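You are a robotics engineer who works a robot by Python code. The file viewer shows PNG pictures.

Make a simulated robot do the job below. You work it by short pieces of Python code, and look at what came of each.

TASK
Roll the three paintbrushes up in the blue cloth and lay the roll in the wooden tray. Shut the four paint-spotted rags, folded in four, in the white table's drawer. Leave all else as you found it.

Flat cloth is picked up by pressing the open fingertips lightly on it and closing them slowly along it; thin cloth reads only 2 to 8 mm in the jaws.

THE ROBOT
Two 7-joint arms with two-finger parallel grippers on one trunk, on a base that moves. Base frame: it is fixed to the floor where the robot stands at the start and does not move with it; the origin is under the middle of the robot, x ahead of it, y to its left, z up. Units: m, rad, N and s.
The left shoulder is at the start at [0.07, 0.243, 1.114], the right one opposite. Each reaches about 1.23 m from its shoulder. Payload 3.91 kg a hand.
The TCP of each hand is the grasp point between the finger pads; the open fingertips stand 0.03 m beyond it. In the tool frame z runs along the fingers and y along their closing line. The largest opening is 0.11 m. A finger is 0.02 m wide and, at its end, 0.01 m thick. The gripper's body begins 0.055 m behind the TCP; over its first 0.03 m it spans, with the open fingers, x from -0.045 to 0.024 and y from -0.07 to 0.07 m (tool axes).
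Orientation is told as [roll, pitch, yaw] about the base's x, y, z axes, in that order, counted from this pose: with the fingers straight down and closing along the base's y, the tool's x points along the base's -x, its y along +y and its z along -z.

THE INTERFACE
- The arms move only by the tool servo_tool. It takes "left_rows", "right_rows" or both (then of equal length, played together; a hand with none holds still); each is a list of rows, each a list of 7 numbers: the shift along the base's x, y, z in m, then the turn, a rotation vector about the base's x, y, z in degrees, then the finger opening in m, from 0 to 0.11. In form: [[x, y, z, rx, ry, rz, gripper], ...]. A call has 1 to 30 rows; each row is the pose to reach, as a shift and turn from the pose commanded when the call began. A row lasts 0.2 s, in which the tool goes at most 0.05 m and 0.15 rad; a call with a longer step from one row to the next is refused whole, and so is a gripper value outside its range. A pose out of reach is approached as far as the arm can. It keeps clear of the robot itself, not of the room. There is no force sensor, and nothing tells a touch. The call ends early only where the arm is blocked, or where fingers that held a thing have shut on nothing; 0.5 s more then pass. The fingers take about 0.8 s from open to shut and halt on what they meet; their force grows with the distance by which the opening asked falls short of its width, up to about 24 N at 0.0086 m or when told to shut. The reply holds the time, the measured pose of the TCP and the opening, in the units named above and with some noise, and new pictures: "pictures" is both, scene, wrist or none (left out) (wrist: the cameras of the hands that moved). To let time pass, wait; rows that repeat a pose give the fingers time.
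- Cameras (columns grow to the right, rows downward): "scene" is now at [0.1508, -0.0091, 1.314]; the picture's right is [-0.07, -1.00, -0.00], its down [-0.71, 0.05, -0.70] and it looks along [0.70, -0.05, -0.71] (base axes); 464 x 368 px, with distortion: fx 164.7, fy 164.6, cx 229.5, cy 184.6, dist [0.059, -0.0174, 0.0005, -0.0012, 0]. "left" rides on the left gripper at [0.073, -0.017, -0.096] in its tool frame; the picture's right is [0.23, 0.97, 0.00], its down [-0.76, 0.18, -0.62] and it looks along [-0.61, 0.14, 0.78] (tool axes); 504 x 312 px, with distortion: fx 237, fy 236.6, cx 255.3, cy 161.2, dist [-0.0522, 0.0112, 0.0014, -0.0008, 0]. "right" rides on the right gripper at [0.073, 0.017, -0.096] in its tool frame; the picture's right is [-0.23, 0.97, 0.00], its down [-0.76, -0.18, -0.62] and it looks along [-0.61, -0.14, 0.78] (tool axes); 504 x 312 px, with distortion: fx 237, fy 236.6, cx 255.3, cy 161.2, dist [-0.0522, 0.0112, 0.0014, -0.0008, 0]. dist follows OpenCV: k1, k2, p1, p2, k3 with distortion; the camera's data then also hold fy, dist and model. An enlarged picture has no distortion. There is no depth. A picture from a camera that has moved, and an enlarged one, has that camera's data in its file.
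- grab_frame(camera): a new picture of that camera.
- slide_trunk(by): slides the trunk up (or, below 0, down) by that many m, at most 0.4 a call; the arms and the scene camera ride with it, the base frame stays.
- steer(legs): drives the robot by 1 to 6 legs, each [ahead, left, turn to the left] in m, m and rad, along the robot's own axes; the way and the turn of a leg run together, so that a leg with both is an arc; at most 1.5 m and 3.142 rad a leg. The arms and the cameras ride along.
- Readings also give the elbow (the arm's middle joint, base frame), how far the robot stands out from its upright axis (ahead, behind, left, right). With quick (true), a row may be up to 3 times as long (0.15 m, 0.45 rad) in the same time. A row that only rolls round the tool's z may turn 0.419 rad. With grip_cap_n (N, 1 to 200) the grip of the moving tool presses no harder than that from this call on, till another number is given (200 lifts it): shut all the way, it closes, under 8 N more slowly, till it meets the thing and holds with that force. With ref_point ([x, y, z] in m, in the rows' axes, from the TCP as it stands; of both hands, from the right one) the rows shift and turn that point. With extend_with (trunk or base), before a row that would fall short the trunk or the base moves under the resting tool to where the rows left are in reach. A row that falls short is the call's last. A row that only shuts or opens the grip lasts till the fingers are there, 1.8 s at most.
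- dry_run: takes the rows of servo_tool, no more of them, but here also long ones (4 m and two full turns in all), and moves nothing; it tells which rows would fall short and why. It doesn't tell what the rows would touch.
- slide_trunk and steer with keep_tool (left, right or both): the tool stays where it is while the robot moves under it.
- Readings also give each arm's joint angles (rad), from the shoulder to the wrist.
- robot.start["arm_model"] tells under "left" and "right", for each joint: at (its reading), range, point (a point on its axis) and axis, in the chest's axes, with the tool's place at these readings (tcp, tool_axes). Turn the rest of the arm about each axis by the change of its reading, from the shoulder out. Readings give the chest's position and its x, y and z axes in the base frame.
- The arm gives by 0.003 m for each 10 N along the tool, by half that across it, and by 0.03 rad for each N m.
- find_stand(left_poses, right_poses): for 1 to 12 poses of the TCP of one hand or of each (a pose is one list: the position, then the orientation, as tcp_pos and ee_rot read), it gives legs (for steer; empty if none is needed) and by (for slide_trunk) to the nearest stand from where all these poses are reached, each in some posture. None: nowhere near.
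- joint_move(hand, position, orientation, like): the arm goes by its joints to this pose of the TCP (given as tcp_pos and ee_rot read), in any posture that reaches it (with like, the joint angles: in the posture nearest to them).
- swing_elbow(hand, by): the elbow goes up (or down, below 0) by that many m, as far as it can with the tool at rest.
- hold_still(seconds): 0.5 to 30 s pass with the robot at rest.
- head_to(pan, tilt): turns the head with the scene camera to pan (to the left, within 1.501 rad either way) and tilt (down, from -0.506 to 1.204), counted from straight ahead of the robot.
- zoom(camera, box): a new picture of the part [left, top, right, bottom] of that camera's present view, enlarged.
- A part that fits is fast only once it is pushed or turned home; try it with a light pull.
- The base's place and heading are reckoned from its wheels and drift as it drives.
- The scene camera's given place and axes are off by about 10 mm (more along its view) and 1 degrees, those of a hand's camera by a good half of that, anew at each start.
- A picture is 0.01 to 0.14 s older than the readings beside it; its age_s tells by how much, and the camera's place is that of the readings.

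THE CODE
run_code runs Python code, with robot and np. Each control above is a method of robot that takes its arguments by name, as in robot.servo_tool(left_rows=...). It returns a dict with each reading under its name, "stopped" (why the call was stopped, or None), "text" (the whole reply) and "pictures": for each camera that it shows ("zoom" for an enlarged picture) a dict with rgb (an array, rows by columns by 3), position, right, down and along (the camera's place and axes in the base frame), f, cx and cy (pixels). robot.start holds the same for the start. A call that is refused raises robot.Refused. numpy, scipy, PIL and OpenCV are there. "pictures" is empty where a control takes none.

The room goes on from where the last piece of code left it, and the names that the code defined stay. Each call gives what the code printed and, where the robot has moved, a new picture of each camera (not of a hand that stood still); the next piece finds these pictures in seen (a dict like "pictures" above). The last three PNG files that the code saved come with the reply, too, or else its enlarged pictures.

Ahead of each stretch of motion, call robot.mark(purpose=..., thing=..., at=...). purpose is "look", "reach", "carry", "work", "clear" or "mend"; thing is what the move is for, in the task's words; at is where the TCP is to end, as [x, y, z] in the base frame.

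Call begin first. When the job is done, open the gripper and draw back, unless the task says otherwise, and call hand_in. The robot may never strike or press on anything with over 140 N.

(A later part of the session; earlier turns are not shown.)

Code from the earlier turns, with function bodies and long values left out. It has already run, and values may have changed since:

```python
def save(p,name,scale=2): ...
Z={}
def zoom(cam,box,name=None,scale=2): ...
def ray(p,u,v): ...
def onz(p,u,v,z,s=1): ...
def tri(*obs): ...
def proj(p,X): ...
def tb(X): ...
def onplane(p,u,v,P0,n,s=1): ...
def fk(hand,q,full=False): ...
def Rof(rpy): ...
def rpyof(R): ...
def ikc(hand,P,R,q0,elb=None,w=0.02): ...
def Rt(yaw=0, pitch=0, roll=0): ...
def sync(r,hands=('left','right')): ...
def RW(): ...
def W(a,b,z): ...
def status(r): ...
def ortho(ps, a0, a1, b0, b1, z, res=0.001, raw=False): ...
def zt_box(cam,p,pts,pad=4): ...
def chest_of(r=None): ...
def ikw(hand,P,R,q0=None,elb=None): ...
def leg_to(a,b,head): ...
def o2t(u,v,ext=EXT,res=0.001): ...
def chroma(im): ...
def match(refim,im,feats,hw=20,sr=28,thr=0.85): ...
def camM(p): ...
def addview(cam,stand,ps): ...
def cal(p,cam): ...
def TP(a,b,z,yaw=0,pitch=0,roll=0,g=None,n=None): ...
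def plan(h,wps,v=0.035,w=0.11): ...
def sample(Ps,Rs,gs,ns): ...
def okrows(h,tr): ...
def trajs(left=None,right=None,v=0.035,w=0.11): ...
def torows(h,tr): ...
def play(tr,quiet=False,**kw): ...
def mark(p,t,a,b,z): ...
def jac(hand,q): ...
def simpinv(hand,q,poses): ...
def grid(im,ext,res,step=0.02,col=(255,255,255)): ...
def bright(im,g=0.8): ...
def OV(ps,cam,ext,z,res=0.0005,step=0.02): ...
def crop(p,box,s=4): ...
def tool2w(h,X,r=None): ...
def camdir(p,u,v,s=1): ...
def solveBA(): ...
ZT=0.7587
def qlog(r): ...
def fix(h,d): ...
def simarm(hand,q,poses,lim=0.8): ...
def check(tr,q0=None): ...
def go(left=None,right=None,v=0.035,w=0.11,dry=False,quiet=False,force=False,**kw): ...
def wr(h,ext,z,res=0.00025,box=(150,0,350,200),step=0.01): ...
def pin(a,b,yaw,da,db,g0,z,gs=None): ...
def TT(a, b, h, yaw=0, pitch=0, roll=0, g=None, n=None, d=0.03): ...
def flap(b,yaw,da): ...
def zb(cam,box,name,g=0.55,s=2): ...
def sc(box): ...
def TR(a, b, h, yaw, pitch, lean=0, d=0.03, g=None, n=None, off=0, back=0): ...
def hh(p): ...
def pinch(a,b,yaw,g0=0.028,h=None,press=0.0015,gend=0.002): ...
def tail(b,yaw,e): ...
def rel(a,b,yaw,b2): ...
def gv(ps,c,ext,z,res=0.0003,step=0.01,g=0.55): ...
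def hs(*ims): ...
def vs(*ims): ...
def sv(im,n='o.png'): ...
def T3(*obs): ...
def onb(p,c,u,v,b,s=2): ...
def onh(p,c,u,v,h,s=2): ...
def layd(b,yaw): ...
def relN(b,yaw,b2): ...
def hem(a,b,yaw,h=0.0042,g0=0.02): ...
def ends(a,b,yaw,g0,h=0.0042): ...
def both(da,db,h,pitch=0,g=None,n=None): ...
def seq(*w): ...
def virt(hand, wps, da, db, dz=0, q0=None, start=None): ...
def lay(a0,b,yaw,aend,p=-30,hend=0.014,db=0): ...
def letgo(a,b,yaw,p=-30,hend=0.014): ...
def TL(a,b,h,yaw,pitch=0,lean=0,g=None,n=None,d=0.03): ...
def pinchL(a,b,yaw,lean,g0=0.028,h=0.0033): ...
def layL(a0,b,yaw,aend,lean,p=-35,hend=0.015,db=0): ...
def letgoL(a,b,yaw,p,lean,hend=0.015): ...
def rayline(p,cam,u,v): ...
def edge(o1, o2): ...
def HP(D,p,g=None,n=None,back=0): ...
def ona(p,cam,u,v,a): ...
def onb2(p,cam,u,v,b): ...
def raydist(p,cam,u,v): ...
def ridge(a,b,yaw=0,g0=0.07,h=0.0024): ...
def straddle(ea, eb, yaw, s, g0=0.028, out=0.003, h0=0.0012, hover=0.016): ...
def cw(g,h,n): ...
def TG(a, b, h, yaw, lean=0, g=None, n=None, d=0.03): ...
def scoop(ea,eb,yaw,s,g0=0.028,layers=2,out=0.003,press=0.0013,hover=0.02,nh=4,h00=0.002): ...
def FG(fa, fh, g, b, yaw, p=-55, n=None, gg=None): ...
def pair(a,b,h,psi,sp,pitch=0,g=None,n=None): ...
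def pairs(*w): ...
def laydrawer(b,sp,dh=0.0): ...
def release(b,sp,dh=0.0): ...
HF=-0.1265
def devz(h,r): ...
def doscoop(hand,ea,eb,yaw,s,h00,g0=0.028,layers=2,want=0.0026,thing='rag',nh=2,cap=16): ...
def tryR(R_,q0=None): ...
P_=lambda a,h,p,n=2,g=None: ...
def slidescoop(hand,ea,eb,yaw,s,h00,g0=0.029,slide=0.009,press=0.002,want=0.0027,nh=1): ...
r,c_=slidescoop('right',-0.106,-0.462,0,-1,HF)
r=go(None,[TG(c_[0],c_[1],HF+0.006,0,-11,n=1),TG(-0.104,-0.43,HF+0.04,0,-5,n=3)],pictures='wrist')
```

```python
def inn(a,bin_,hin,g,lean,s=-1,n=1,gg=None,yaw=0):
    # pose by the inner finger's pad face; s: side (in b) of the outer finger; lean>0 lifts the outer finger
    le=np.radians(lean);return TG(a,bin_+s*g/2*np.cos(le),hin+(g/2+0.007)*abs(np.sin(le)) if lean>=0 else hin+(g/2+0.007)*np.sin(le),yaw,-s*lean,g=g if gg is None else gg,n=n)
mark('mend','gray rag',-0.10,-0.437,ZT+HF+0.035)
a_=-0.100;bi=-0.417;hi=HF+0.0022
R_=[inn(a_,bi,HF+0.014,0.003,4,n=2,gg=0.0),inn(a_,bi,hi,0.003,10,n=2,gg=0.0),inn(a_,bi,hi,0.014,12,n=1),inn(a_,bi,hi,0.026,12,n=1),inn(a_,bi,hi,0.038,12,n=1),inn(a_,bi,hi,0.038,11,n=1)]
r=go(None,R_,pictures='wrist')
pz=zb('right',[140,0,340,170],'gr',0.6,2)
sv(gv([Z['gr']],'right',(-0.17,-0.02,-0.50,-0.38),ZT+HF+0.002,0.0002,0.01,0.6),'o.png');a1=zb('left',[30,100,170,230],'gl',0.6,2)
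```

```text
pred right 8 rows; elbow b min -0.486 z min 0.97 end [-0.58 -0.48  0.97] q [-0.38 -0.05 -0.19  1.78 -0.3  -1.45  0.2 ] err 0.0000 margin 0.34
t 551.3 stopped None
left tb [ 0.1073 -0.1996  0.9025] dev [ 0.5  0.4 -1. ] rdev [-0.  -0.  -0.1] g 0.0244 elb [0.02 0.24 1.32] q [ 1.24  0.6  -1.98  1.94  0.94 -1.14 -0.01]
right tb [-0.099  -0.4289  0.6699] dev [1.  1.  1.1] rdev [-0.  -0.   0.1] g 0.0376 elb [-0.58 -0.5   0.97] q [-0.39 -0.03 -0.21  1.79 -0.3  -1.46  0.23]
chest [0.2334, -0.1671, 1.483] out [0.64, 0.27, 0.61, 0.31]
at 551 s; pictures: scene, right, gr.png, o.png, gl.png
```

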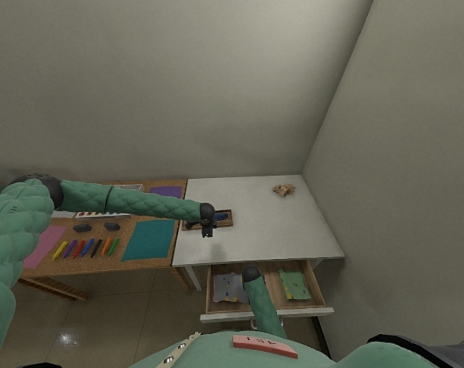

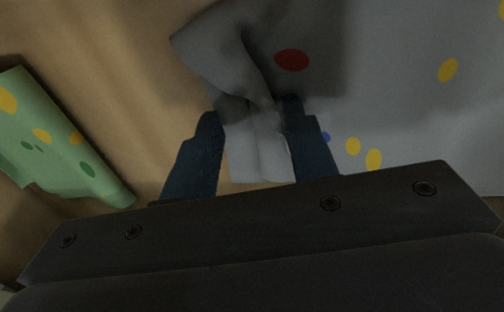

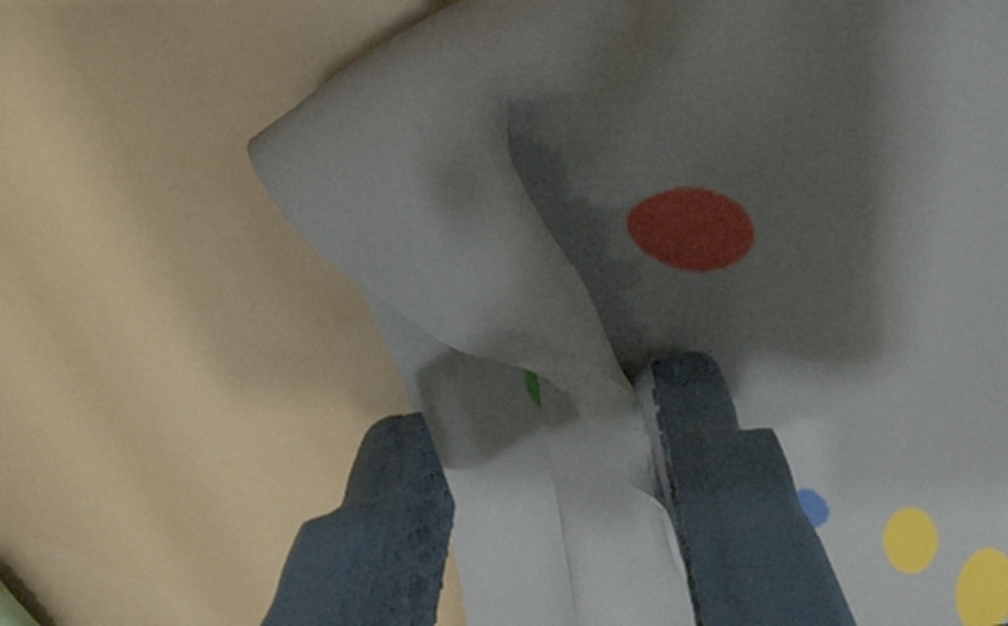

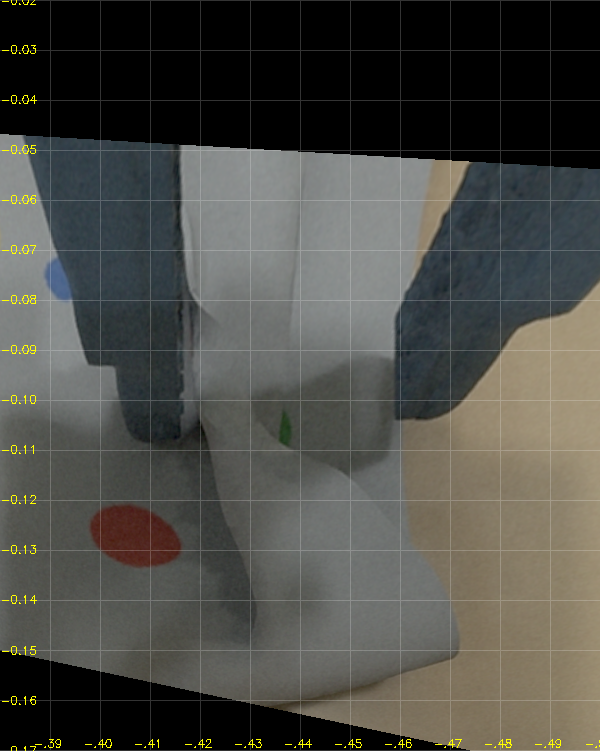

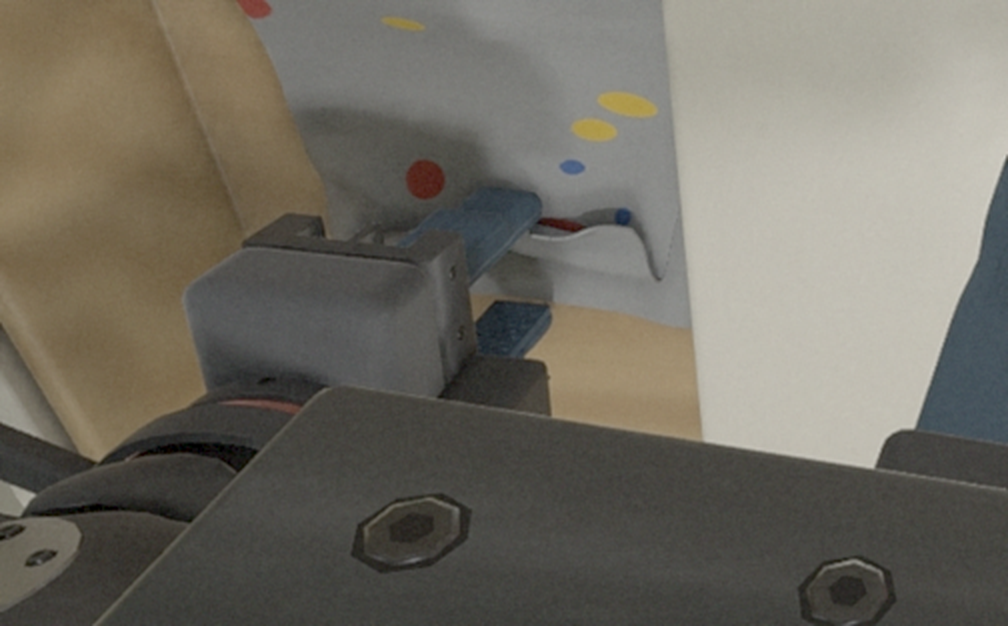

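```python
hi=HF+0.001
lf=lambda g:-min(10,np.degrees(np.arcsin(0.0018/(g+0.007))))
R_=[inn(a_,bi,hi,0.038,lf(0.038),n=3)]+[inn(a_,bi,hi,g,lf(g),n=1) for g in (0.031,0.024,0.017,0.011)]+[inn(a_,bi,hi+0.001,0.005,lf(0.005),n=1,gg=0.0)]
r=go(None,R_)
mark('work','gray rag',-0.092,-0.23,ZT+HF+0.066)
r=go(None,[TG(a_,bi-0.002,HF+0.006,0,-8,n=1),TG(a_,-0.418,HF+0.04,0,-4,n=3)],pictures='wrist')
pz=zb('right',[120,0,360,170],'gr',0.6,2);a1=zb('left',[30,100,170,230],'gl',0.6,2)
```

```text
pred right 8 rows; elbow b min -0.508 z min 0.97 end [-0.58 -0.51  0.97] q [-0.39 -0.01 -0.11  1.79  0.1  -1.39  0.08] err 0.0000 margin 0.38
t 553.4 stopped None
left tb [ 0.1072 -0.1996  0.9026] dev [ 0.3  0.4 -0.9] rdev [-0.  -0.  -0.1] g 0.0244 elb [0.02 0.24 1.32] q [ 1.24  0.6  -1.98  1.94  0.94 -1.14 -0.01]
right tb [-0.0983 -0.4242  0.6653] dev [ 1.7 -0.2  2.9] rdev [-0.2 -0.1 -0.1] g 0.004 elb [-0.59 -0.51  0.97] q [-0.4  -0.02 -0.11  1.81  0.09 -1.39  0.08]
chest [0.2329, -0.1678, 1.483] out [0.64, 0.27, 0.61, 0.31]
 pred right 4 rows; elbow b min -0.504 z min 0.97 end [-0.59 -0.5   0.97] q [-0.4  -0.02 -0.14  1.88 -0.   -1.47  0.12] err 0.0000 margin 0.38
t 554.7 stopped None
left tb [ 0.1073 -0.1996  0.9027] dev [ 0.5  0.4 -0.8] rdev [-0.  -0.  -0.1] g 0.0244 elb [0.02 0.24 1.32] q [ 1.24  0.6  -1.98  1.94  0.94 -1.14 -0.01]
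right tb [-0.0989 -0.4199  0.7021] dev [ 1.1  0.2 -0. ] rdev [ 0.3 -0.  -0. ] g 0.0036 elb [-0.59 -0.5   0.97] q [-0.41 -0.02 -0.14  1.89 -0.   -1.47  0.12]
chest [0.2332, -0.1674, 1.483] out [0.64, 0.27, 0.61, 0.31]
at 555 s; pictures: scene, right, gr.png, gl.png
```

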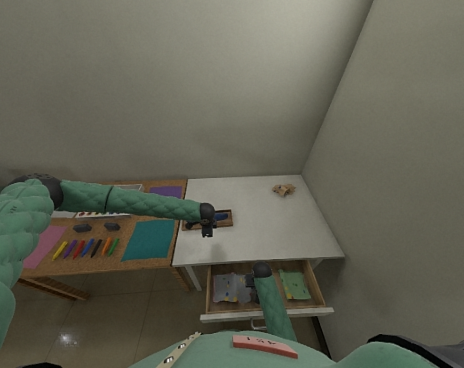

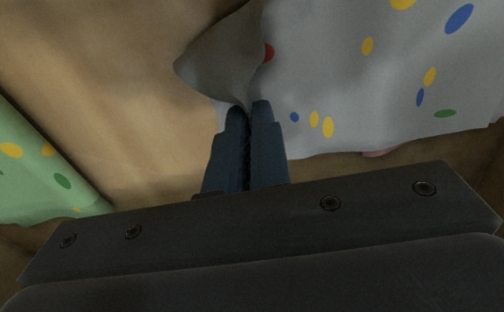

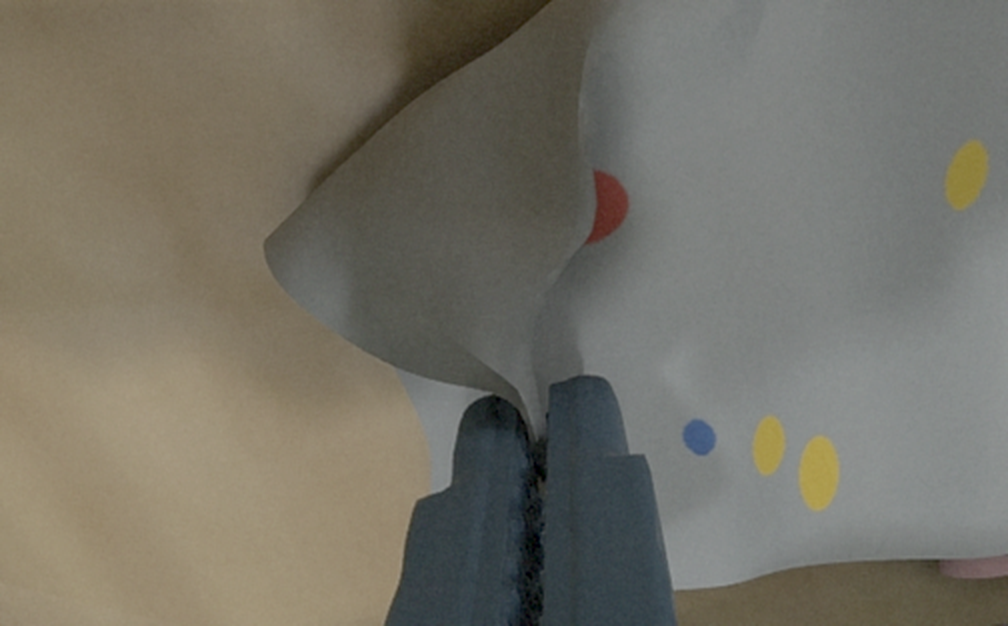

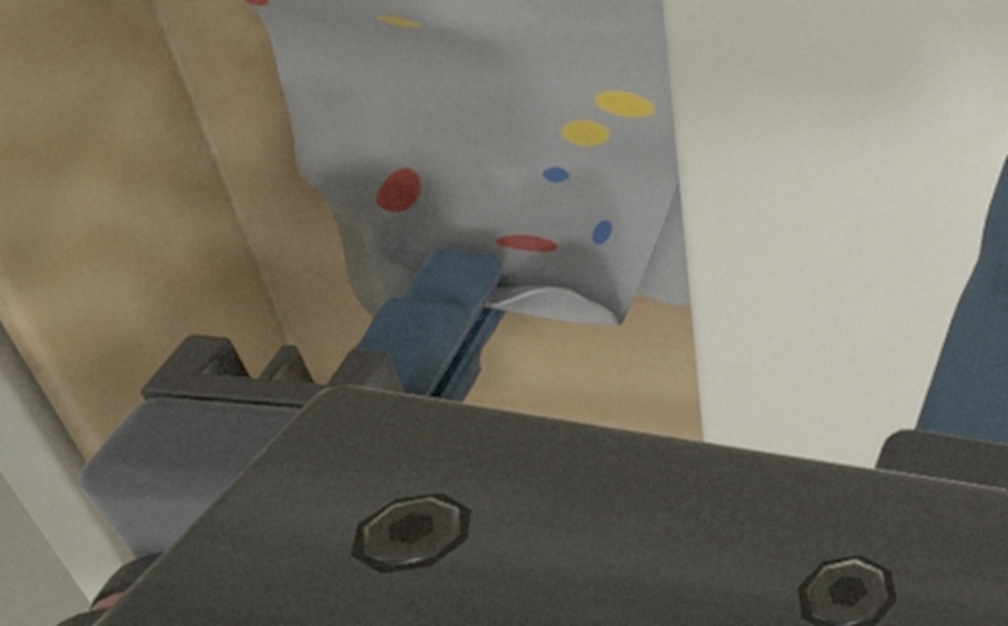

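```python
for h in (HF+0.001,HF+0.01,HF+0.02,HF+0.03):
    print(round(h-HF,3),[onh(Z['gr'],'right',u,v,h).round(3)[:2] for u,v in [(395,368),(425,430),(430,480)]],[onh(Z['gl'],'left',u,v,h).round(3)[:2] for u,v in [(635,297),(688,304),(622,322)]])
a2=zb('right',[190,60,290,160],'gr2',0.5,2)
a1=zb('left',[80,130,140,185],'gl2',0.6,2)
a3=zb('scene',[215,260,275,310],'g0',0.7,2)
```

```text
0.001 [array([-0.103, -0.447]), array([-0.088, -0.445]), array([-0.076, -0.448])] [array([-0.061, -0.454]), array([-0.041, -0.455]), array([-0.067, -0.468])]
0.01 [array([-0.106, -0.445]), array([-0.092, -0.443]), array([-0.08 , -0.446])] [array([-0.058, -0.446]), array([-0.038, -0.447]), array([-0.064, -0.46 ])]
0.02 [array([-0.11 , -0.443]), array([-0.097, -0.441]), array([-0.086, -0.444])] [array([-0.054, -0.437]), array([-0.035, -0.438]), array([-0.06 , -0.451])]
0.03 [array([-0.114, -0.44 ]), array([-0.101, -0.439]), array([-0.091, -0.442])] [array([-0.05 , -0.428]), array([-0.031, -0.429]), array([-0.056, -0.441])]
at 555 s; pictures: gr2.png, gl2.png, g0.png
```

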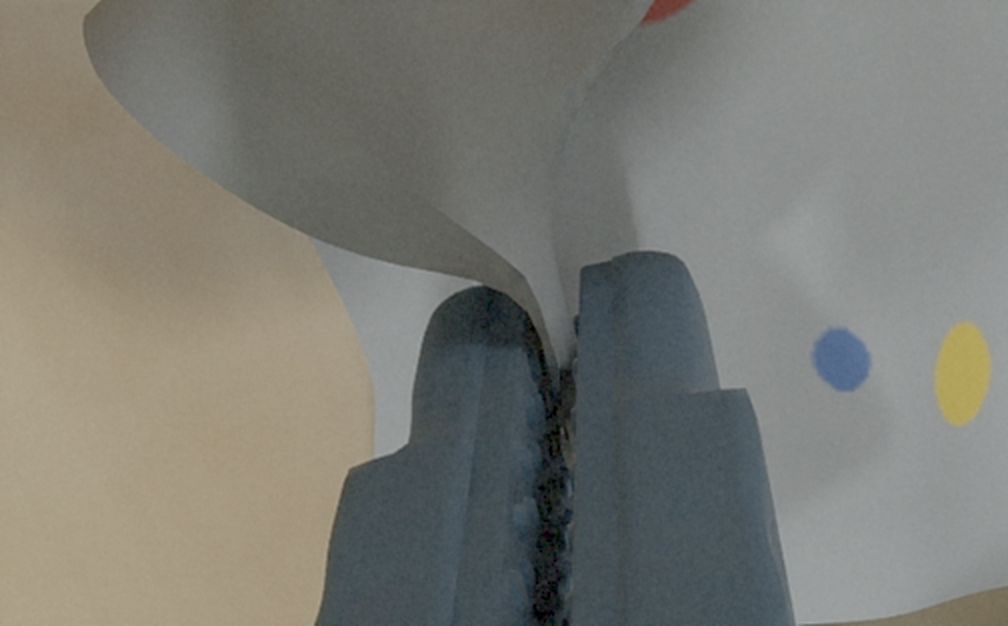

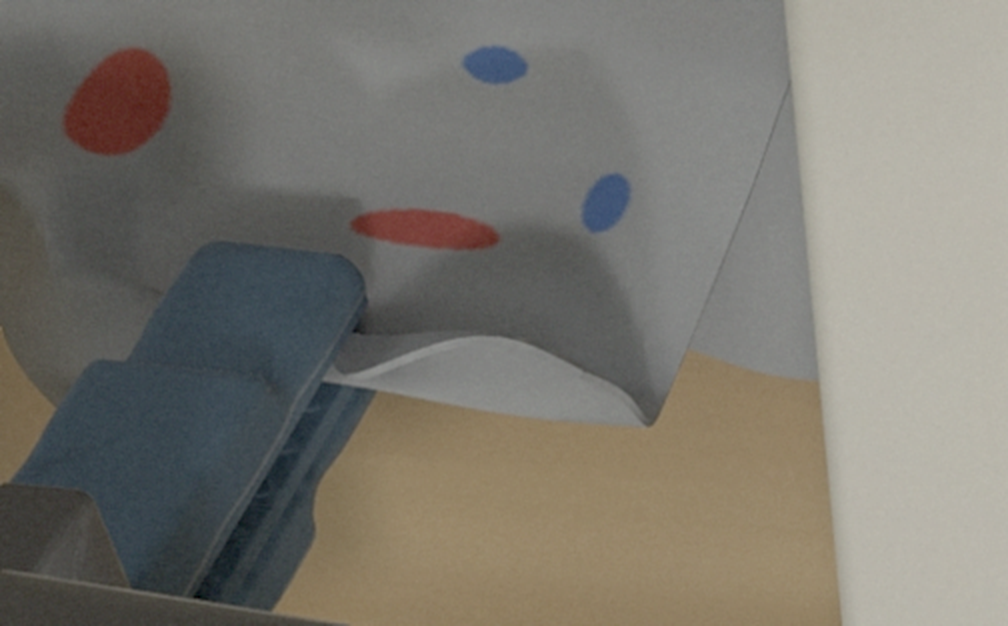

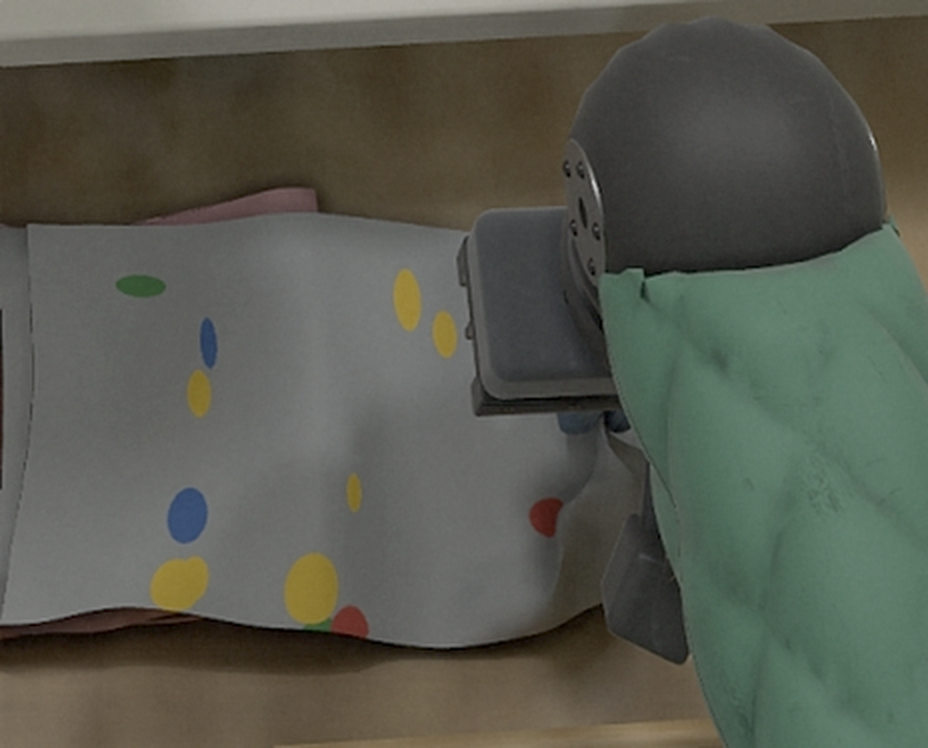

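```python
mark('mend','gray rag',-0.10,-0.43,ZT+HF+0.035)
a_=-0.098;bi=-0.413;hi=HF+0.002
R_=[inn(a_,bi-0.008,HF+0.014,0.004,4,n=2,gg=0.0),inn(a_,bi,hi,0.004,10,n=2,gg=0.0),inn(a_,bi,hi,0.014,12,n=1),inn(a_,bi,hi,0.025,12,n=1),inn(a_,bi,hi,0.034,12,n=1),inn(a_,bi,hi,0.034,10,n=1)]
r=go(None,R_,pictures='wrist')
pz=zb('right',[140,0,340,170],'gr',0.6,2)
sv(gv([Z['gr']],'right',(-0.17,-0.02,-0.50,-0.38),ZT+HF+0.002,0.0002,0.01,0.6),'o.png');a1=zb('left',[70,115,140,180],'gl',0.6,2)
```

```text
pred right 8 rows; elbow b min -0.498 z min 0.97 end [-0.57 -0.49  0.97] q [-0.37 -0.03 -0.21  1.78 -0.27 -1.45  0.23] err 0.0000 margin 0.36
t 556.6 stopped None
left tb [ 0.1073 -0.1995  0.9025] dev [ 0.4  0.5 -1. ] rdev [-0.  -0.  -0.1] g 0.0244 elb [0.02 0.24 1.32] q [ 1.24  0.6  -1.98  1.94  0.94 -1.14 -0.01]
right tb [-0.0971 -0.4238  0.669 ] dev [0.9 0.7 1.1] rdev [-0.1 -0.2 -0.1] g 0.0336 elb [-0.58 -0.5   0.97] q [-0.38 -0.03 -0.22  1.79 -0.28 -1.45  0.23]
chest [0.2331, -0.1669, 1.483] out [0.64, 0.27, 0.61, 0.31]
at 557 s; pictures: scene, right, gr.png, o.png, gl.png
```

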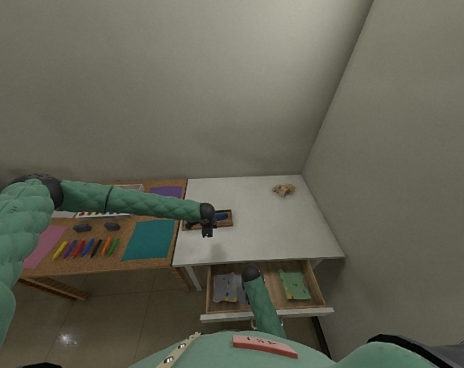

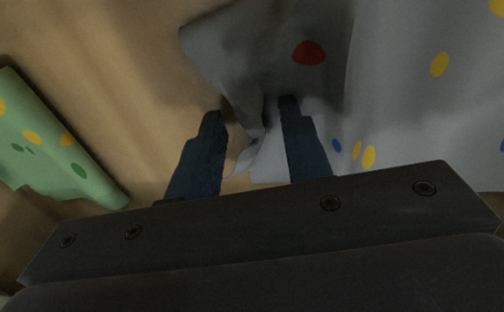

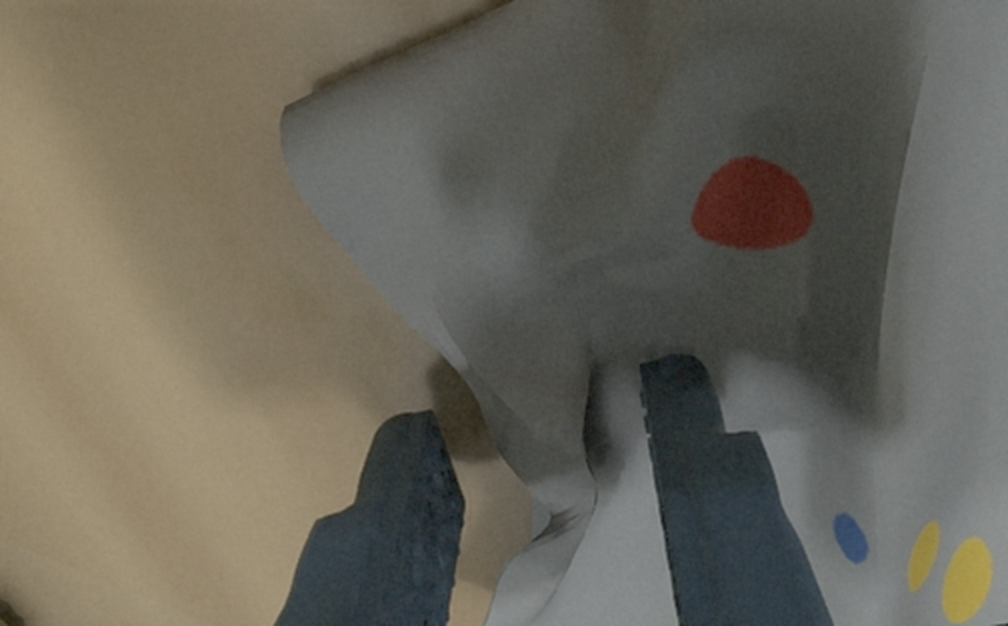

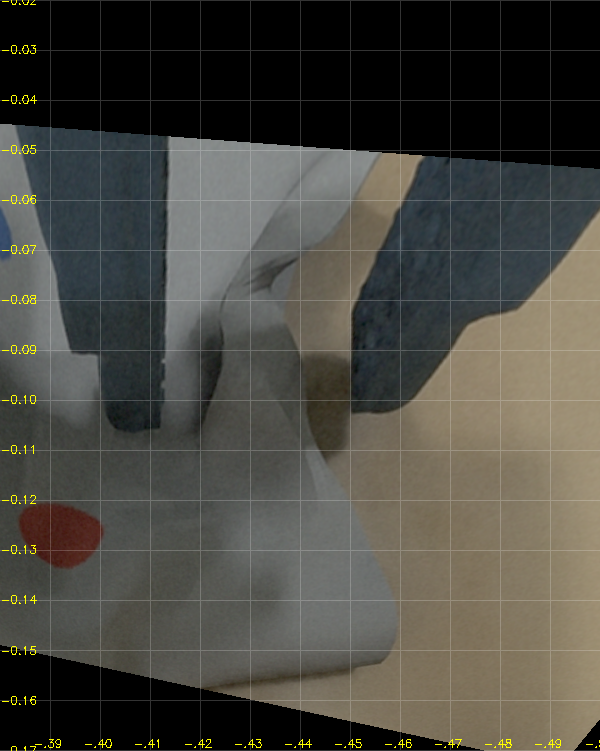

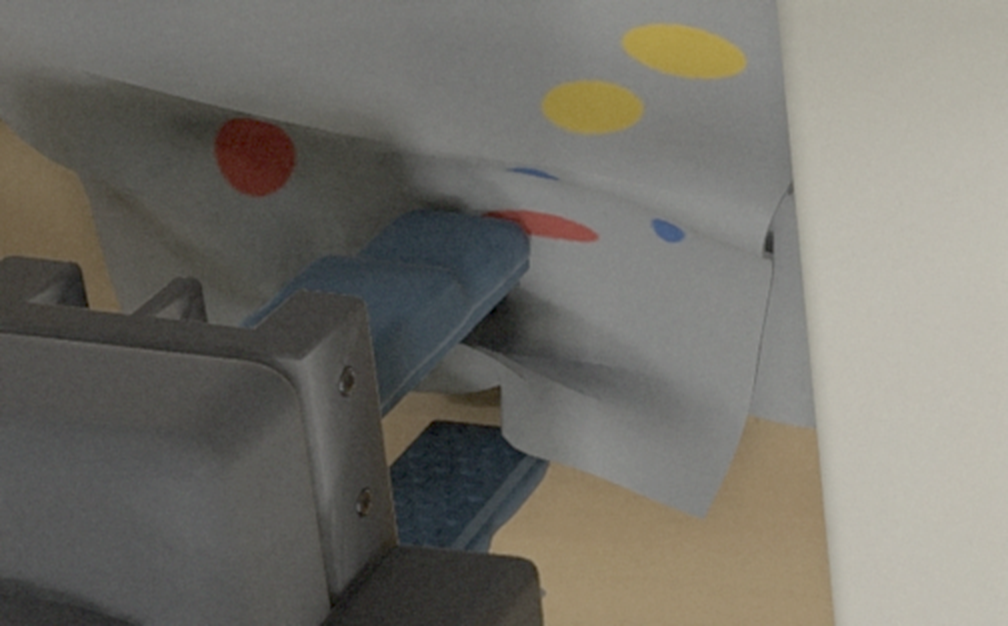

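```python
hi=HF+0.0002
lf=lambda g,t:-min(10,np.degrees(np.arcsin(t/(g+0.007))))
R_=[inn(a_,bi,hi,0.034,lf(0.034,0.002),n=3)]+[inn(a_,bi,hi,g,lf(g,t),n=1) for g,t in ((0.029,0.0018),(0.024,0.0013),(0.019,0.001),(0.014,0.001),(0.009,0.001))]+[inn(a_,bi,hi+0.0015,0.005,lf(0.005,0.001),n=1,gg=0.0)]
r=go(None,R_)
mark('work','gray rag',-0.092,-0.23,ZT+HF+0.066)
r=go(None,[TG(a_,bi-0.002,HF+0.006,0,-5,n=1),TG(a_,-0.418,HF+0.05,0,-4,n=3)],pictures='wrist')
pz=zb('right',[120,0,360,170],'gr',0.6,2);a1=zb('left',[50,100,150,200],'gl',0.6,2)
```

```text
pred right 9 rows; elbow b min -0.507 z min 0.97 end [-0.58 -0.5   0.97] q [-0.39 -0.02 -0.14  1.79  0.02 -1.4   0.12] err 0.0000 margin 0.38
t 559.1 stopped None
left tb [ 0.1072 -0.1996  0.9027] dev [ 0.4  0.4 -0.8] rdev [-0.  -0.  -0.1] g 0.0244 elb [0.02 0.24 1.32] q [ 1.24  0.6  -1.98  1.94  0.94 -1.14 -0.01]
right tb [-0.097  -0.4178  0.6647] dev [1.  0.2 1.7] rdev [ 0.1 -0.2  0.1] g 0.0028 elb [-0.58 -0.5   0.97] q [-0.39 -0.02 -0.14  1.8   0.01 -1.4   0.12]
chest [0.2331, -0.1676, 1.483] out [0.64, 0.27, 0.61, 0.31]
 pred right 4 rows; elbow b min -0.501 z min 0.97 end [-0.59 -0.5   0.97] q [-0.4  -0.02 -0.14  1.9  -0.   -1.49  0.13] err 0.0000 margin 0.38
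t 560.3 stopped None
left tb [ 0.1073 -0.1996  0.9026] dev [ 0.5  0.4 -0.9] rdev [-0.  -0.  -0.1] g 0.0244 elb [0.02 0.24 1.32] q [ 1.24  0.6  -1.98  1.94  0.94 -1.14 -0.01]
right tb [-0.0974 -0.4199  0.7117] dev [ 0.6  0.2 -0.4] rdev [ 0.3 -0.1  0.1] g 0.0028 elb [-0.59 -0.5   0.97] q [-0.41 -0.02 -0.15  1.91  0.   -1.49  0.13]
chest [0.2334, -0.1675, 1.483] out [0.64, 0.27, 0.61, 0.31]
at 560 s; pictures: scene, right, gr.png, gl.png
```

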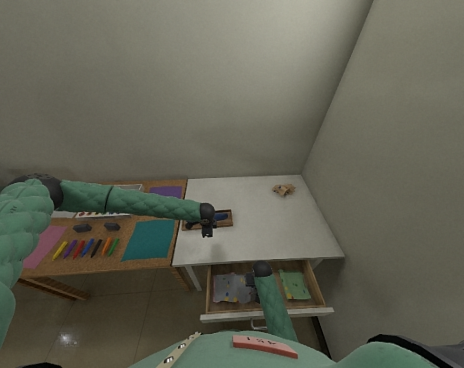

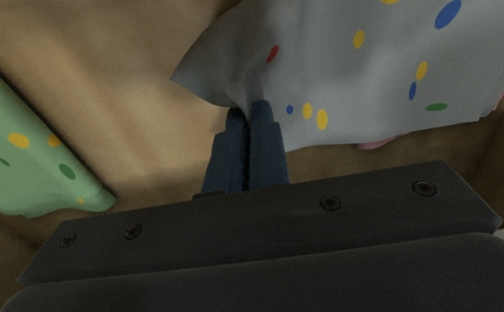

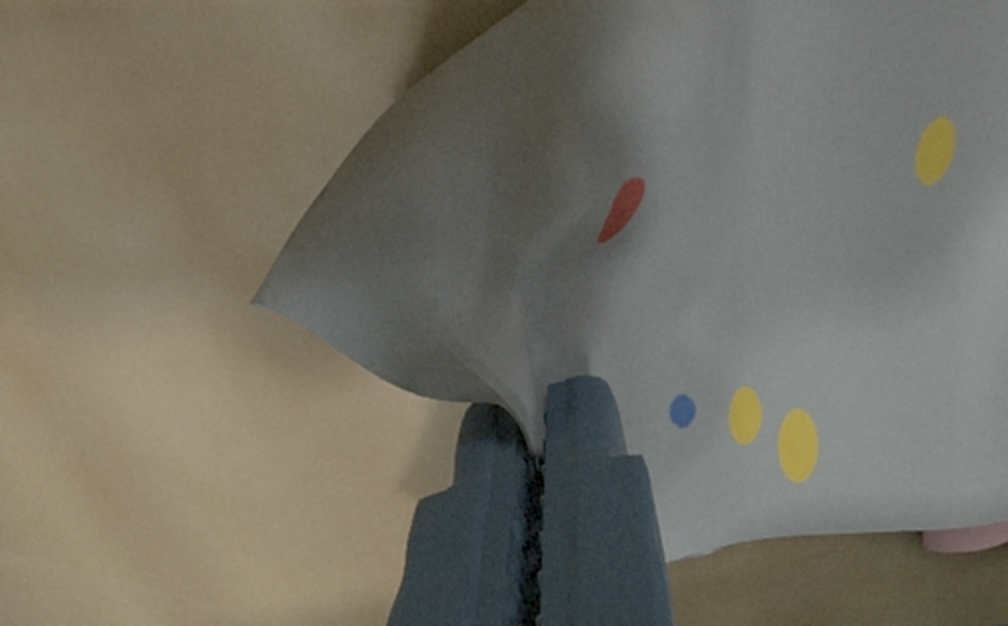

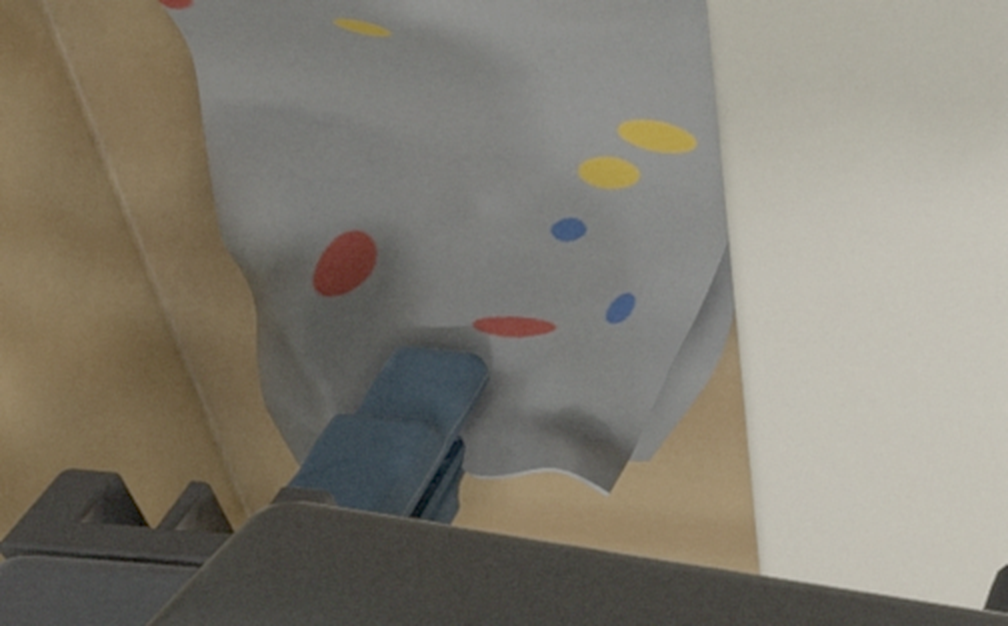

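```python
for h in (HF+0.001,HF+0.02,HF+0.04,HF+0.05):
    print(round(h-HF,3),[onh(Z['gl'],'left',u,v,h).round(3)[:2] for u,v in [(648,462),(608,492),(730,340)]])
sv(gv([Z['gr']],'right',(-0.17,-0.0,-0.50,-0.36),ZT+HF+0.002,0.0003,0.01,0.6),'o.png')
a3=zb('scene',[215,260,275,310],'g0',0.7,2)
```

```text
0.001 [array([-0.071, -0.488]), array([-0.085, -0.504]), array([-0.042, -0.433])]
0.02 [array([-0.063, -0.469]), array([-0.076, -0.484]), array([-0.036, -0.417])]
0.04 [array([-0.055, -0.449]), array([-0.067, -0.463]), array([-0.029, -0.4  ])]
0.05 [array([-0.051, -0.44 ]), array([-0.062, -0.453]), array([-0.026, -0.392])]
at 560 s; pictures: o.png, g0.png
```

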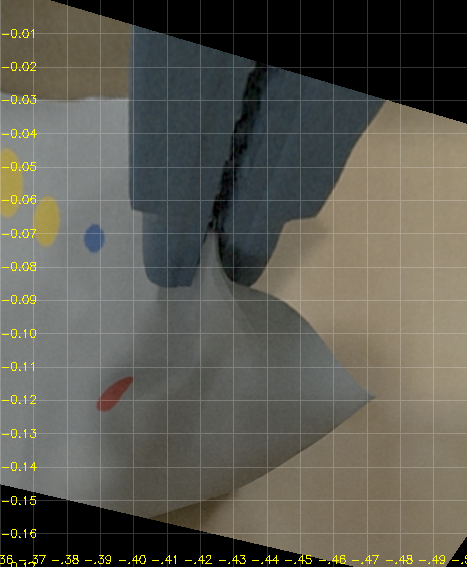

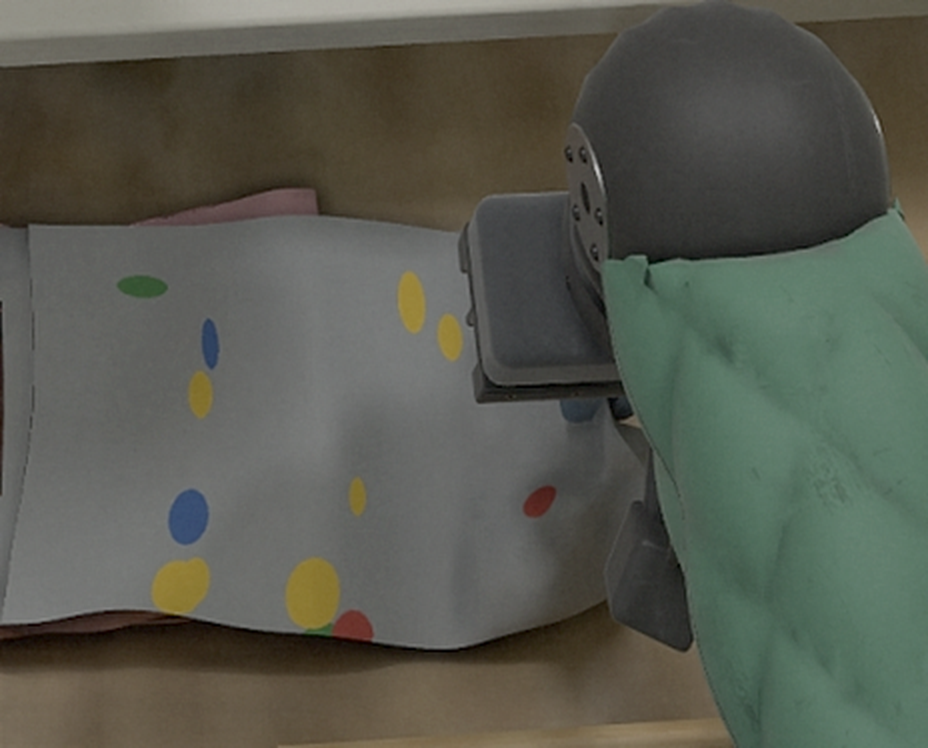

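```python
R_=[TG(-0.097,-0.40,HF+0.074,0,-3,n=2),TG(-0.096,-0.365,HF+0.093,0,0,n=2),TG(-0.094,-0.325,HF+0.096,0,2,n=2),TG(-0.092,-0.285,HF+0.083,0,4,n=2),TG(-0.091,-0.256,HF+0.059,0,6,n=2),TG(-0.09,-0.241,HF+0.038,0,6,n=2)]
r=go(None,R_,pictures='wrist')
pz=zb('right',[60,0,340,200],'gr',0.6,2)
sv(gv([pz],'right',(-0.19,0.0,-0.37,-0.18),ZT+HF+0.014,0.0003,0.01,0.6),'o.png');a1=zb('left',[0,0,160,130],'gl',0.6,2)
```

```text
pred right 12 rows; elbow b min -0.497 z min 0.97 end [-0.55 -0.4   0.97] q [-0.33 -0.19 -0.39  1.71 -0.39 -1.51  0.36] err 0.0000 margin 0.21
t 563.2 stopped None
left tb [ 0.1073 -0.1996  0.9026] dev [ 0.5  0.4 -0.9] rdev [-0.  -0.  -0.1] g 0.0244 elb [0.02 0.24 1.32] q [ 1.24  0.6  -1.98  1.94  0.93 -1.14 -0.01]
right tb [-0.0887 -0.2375  0.6995] dev [ 1.3  0.4 -0.5] rdev [ 0.2  0.2 -0. ] g 0.0028 elb [-0.52 -0.48  0.95] q [-0.25 -0.04 -0.55  1.72 -0.25 -1.57  0.54]
chest [0.2336, -0.1659, 1.4829] out [0.64, 0.27, 0.61, 0.32]
at 563 s; pictures: scene, right, gr.png, o.png, gl.png
```

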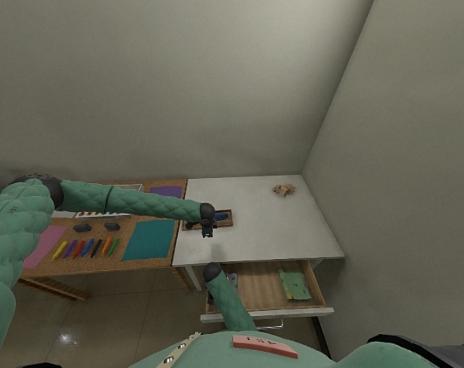

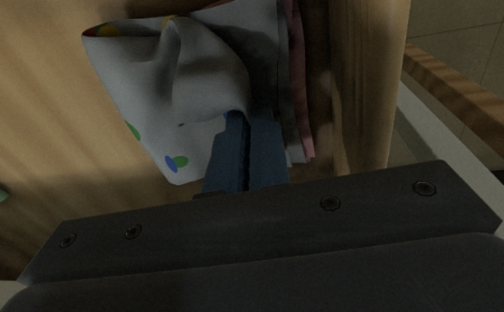

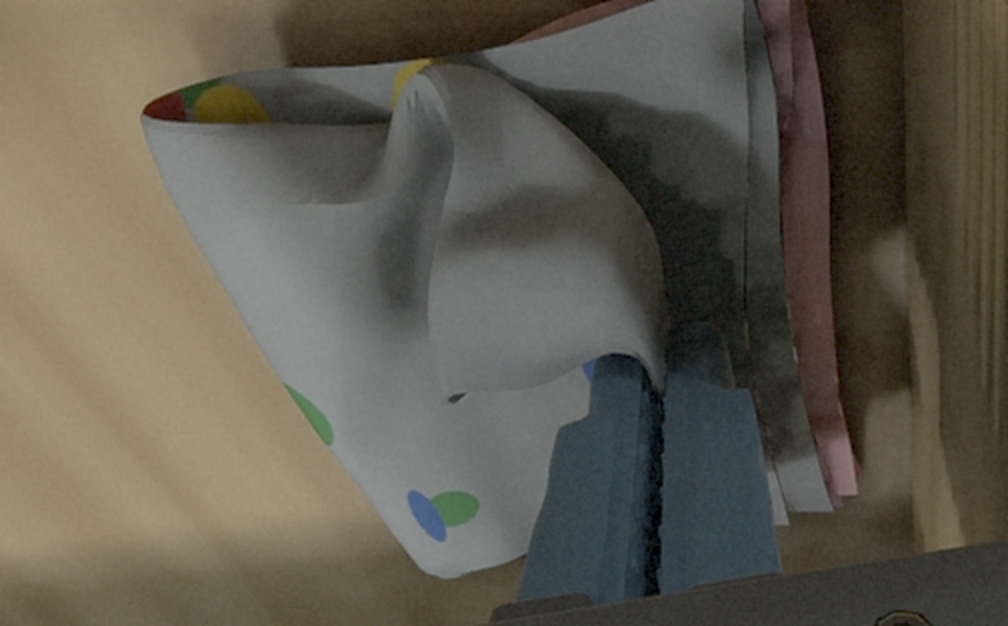

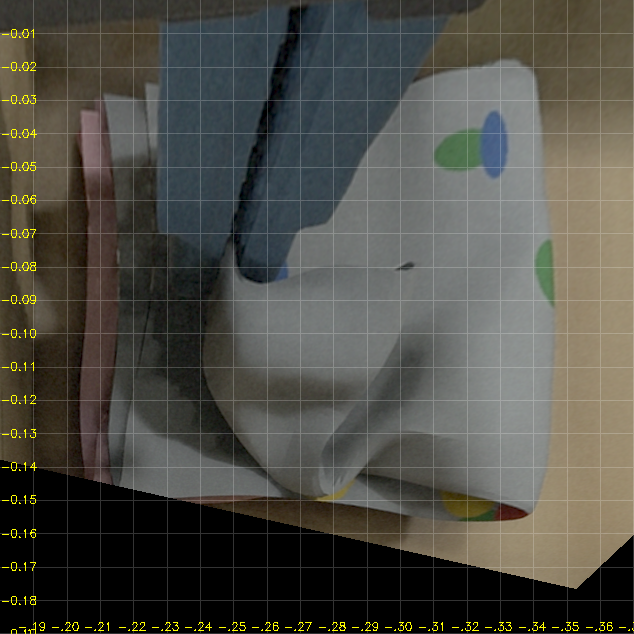

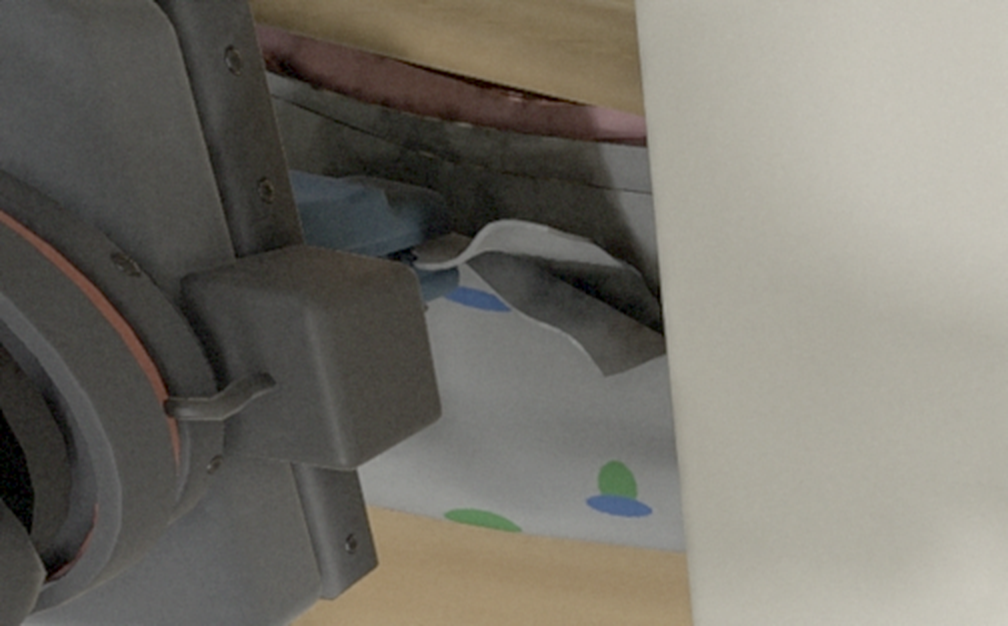

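```python
mark('work','gray rag',-0.10,-0.218,ZT+HF+0.08)
R_=[TG(-0.09,-0.241,HF+0.03,0,2,g=0.014,n=1),TG(-0.091,-0.24,HF+0.027,0,-2,g=0.018,n=1),TG(-0.10,-0.227,HF+0.026,0,-6,g=0.018,n=2),TG(-0.108,-0.215,HF+0.029,0,-8,g=0.014,n=2),TG(-0.106,-0.22,HF+0.07,0,-5,g=0.016,n=2)]
r=go(None,R_,pictures='wrist')
pz=zb('right',[60,0,340,200],'gr',0.6,2)
sv(gv([pz],'right',(-0.19,0.0,-0.37,-0.18),ZT+HF+0.016,0.0003,0.01,0.6),'o.png');a1=zb('left',[0,0,160,130],'gl',0.6,2)
```

```text
pred right 8 rows; elbow b min -0.488 z min 0.95 end [-0.54 -0.48  0.96] q [-0.31 -0.03 -0.52  1.82 -0.09 -1.53  0.49] err 0.0000 margin 0.37
t 565.7 stopped None
left tb [ 0.1074 -0.1997  0.9025] dev [ 0.5  0.3 -1. ] rdev [-0.  -0.  -0.1] g 0.0244 elb [0.02 0.24 1.32] q [ 1.24  0.6  -1.98  1.94  0.93 -1.14 -0.01]
right tb [-0.1049 -0.2225  0.7317] dev [ 1.1  0.2 -0.4] rdev [ 0.1 -0.  -0. ] g 0.017 elb [-0.54 -0.5   0.96] q [-0.3  -0.01 -0.55  1.83 -0.08 -1.52  0.52]
chest [0.2336, -0.1665, 1.4831] out [0.64, 0.27, 0.61, 0.32]
at 566 s; pictures: scene, right, gr.png, o.png, gl.png
```

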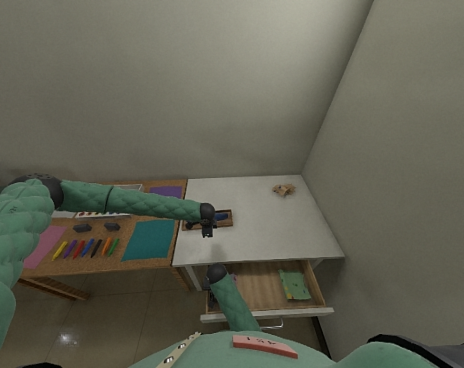

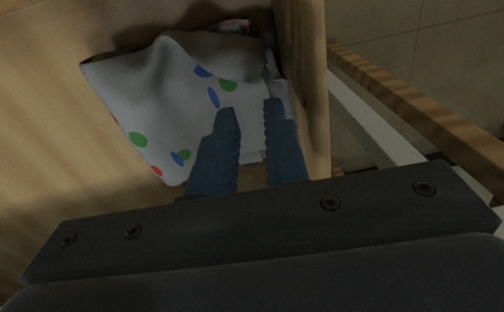

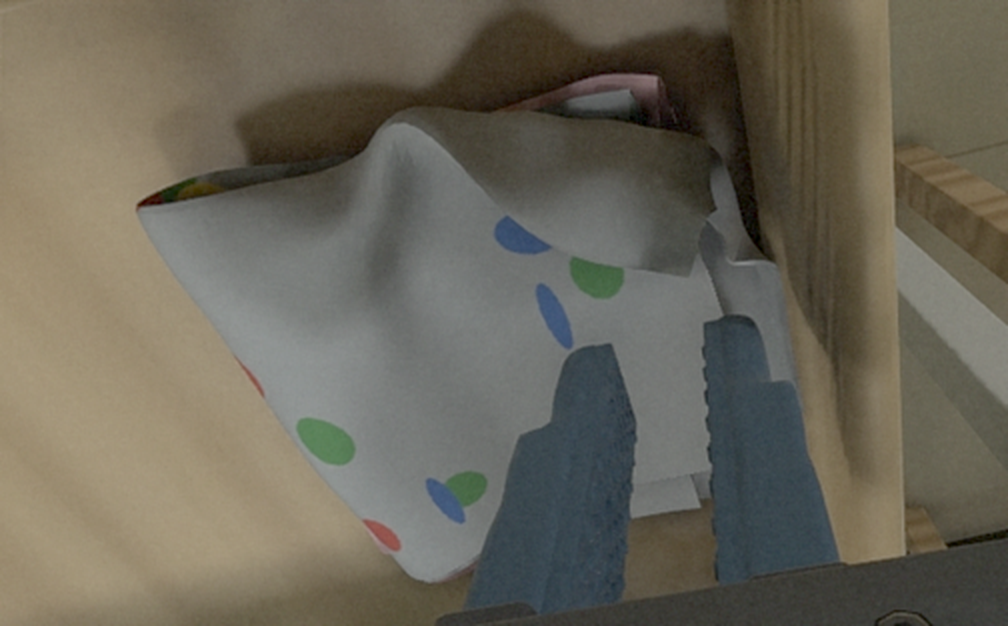

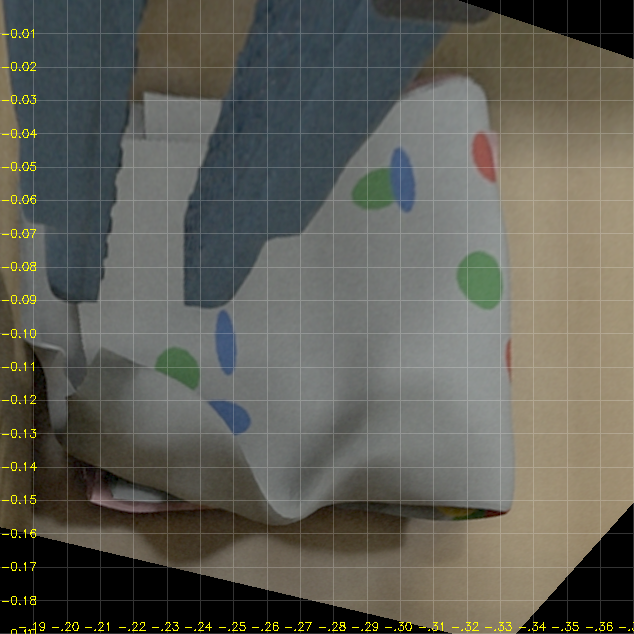

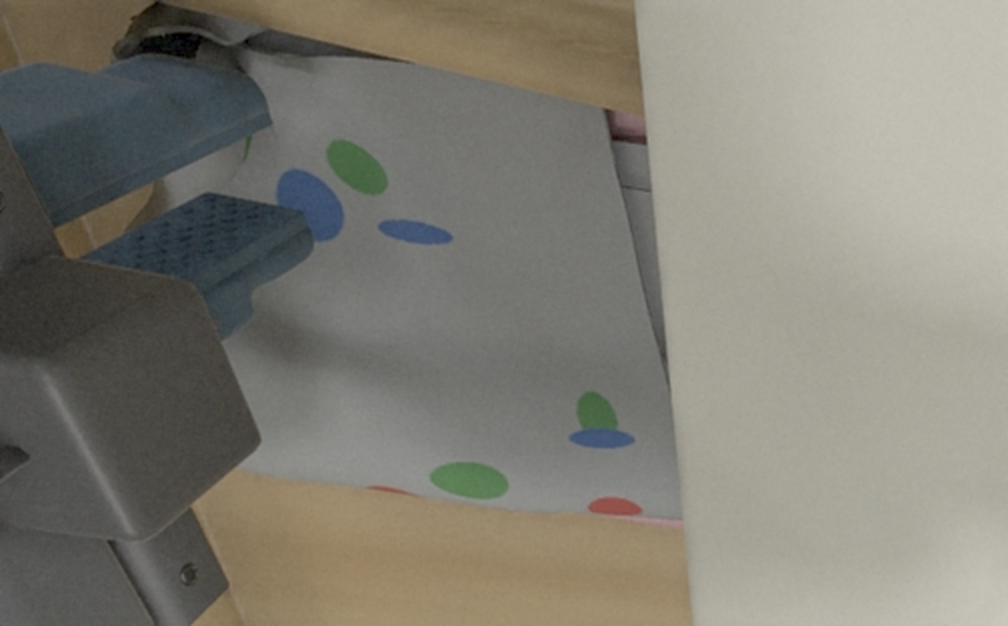

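```python
for o in [((553,315),(415,232)),((465,488),(597,412)),((326,440),(469,480))]:
    t,e=T3((Z['gr'],'right',*o[0]),(Z['gl'],'left',*o[1]));print(t.round(4),'above floor',round(t[2]-HF,4),e)
for h in (0.02,0.03,0.04): print(h,[onh(Z['gr'],'right',u,v,HF+h).round(3)[:2] for u,v in [(692,272),(600,262),(405,122),(715,150)]])
a3=zb('scene',[200,265,250,310],'g0',0.7,2)
```

```text
[-0.1011 -0.2489 -0.1162] above floor 0.0103 [0.0, 0.0]
[-0.0569 -0.2924 -0.1105] above floor 0.016 [0.0004, 0.0004]
[-0.0914 -0.315  -0.0956] above floor 0.0309 [0.0, 0.0]
0.02 [array([-0.106, -0.209]), array([-0.115, -0.231]), array([-0.155, -0.264]), array([-0.133, -0.198])]
0.03 [array([-0.11 , -0.209]), array([-0.118, -0.23 ]), array([-0.156, -0.261]), array([-0.135, -0.199])]
0.04 [array([-0.114, -0.21 ]), array([-0.121, -0.229]), array([-0.157, -0.258]), array([-0.137, -0.199])]
at 566 s; pictures: g0.png
```

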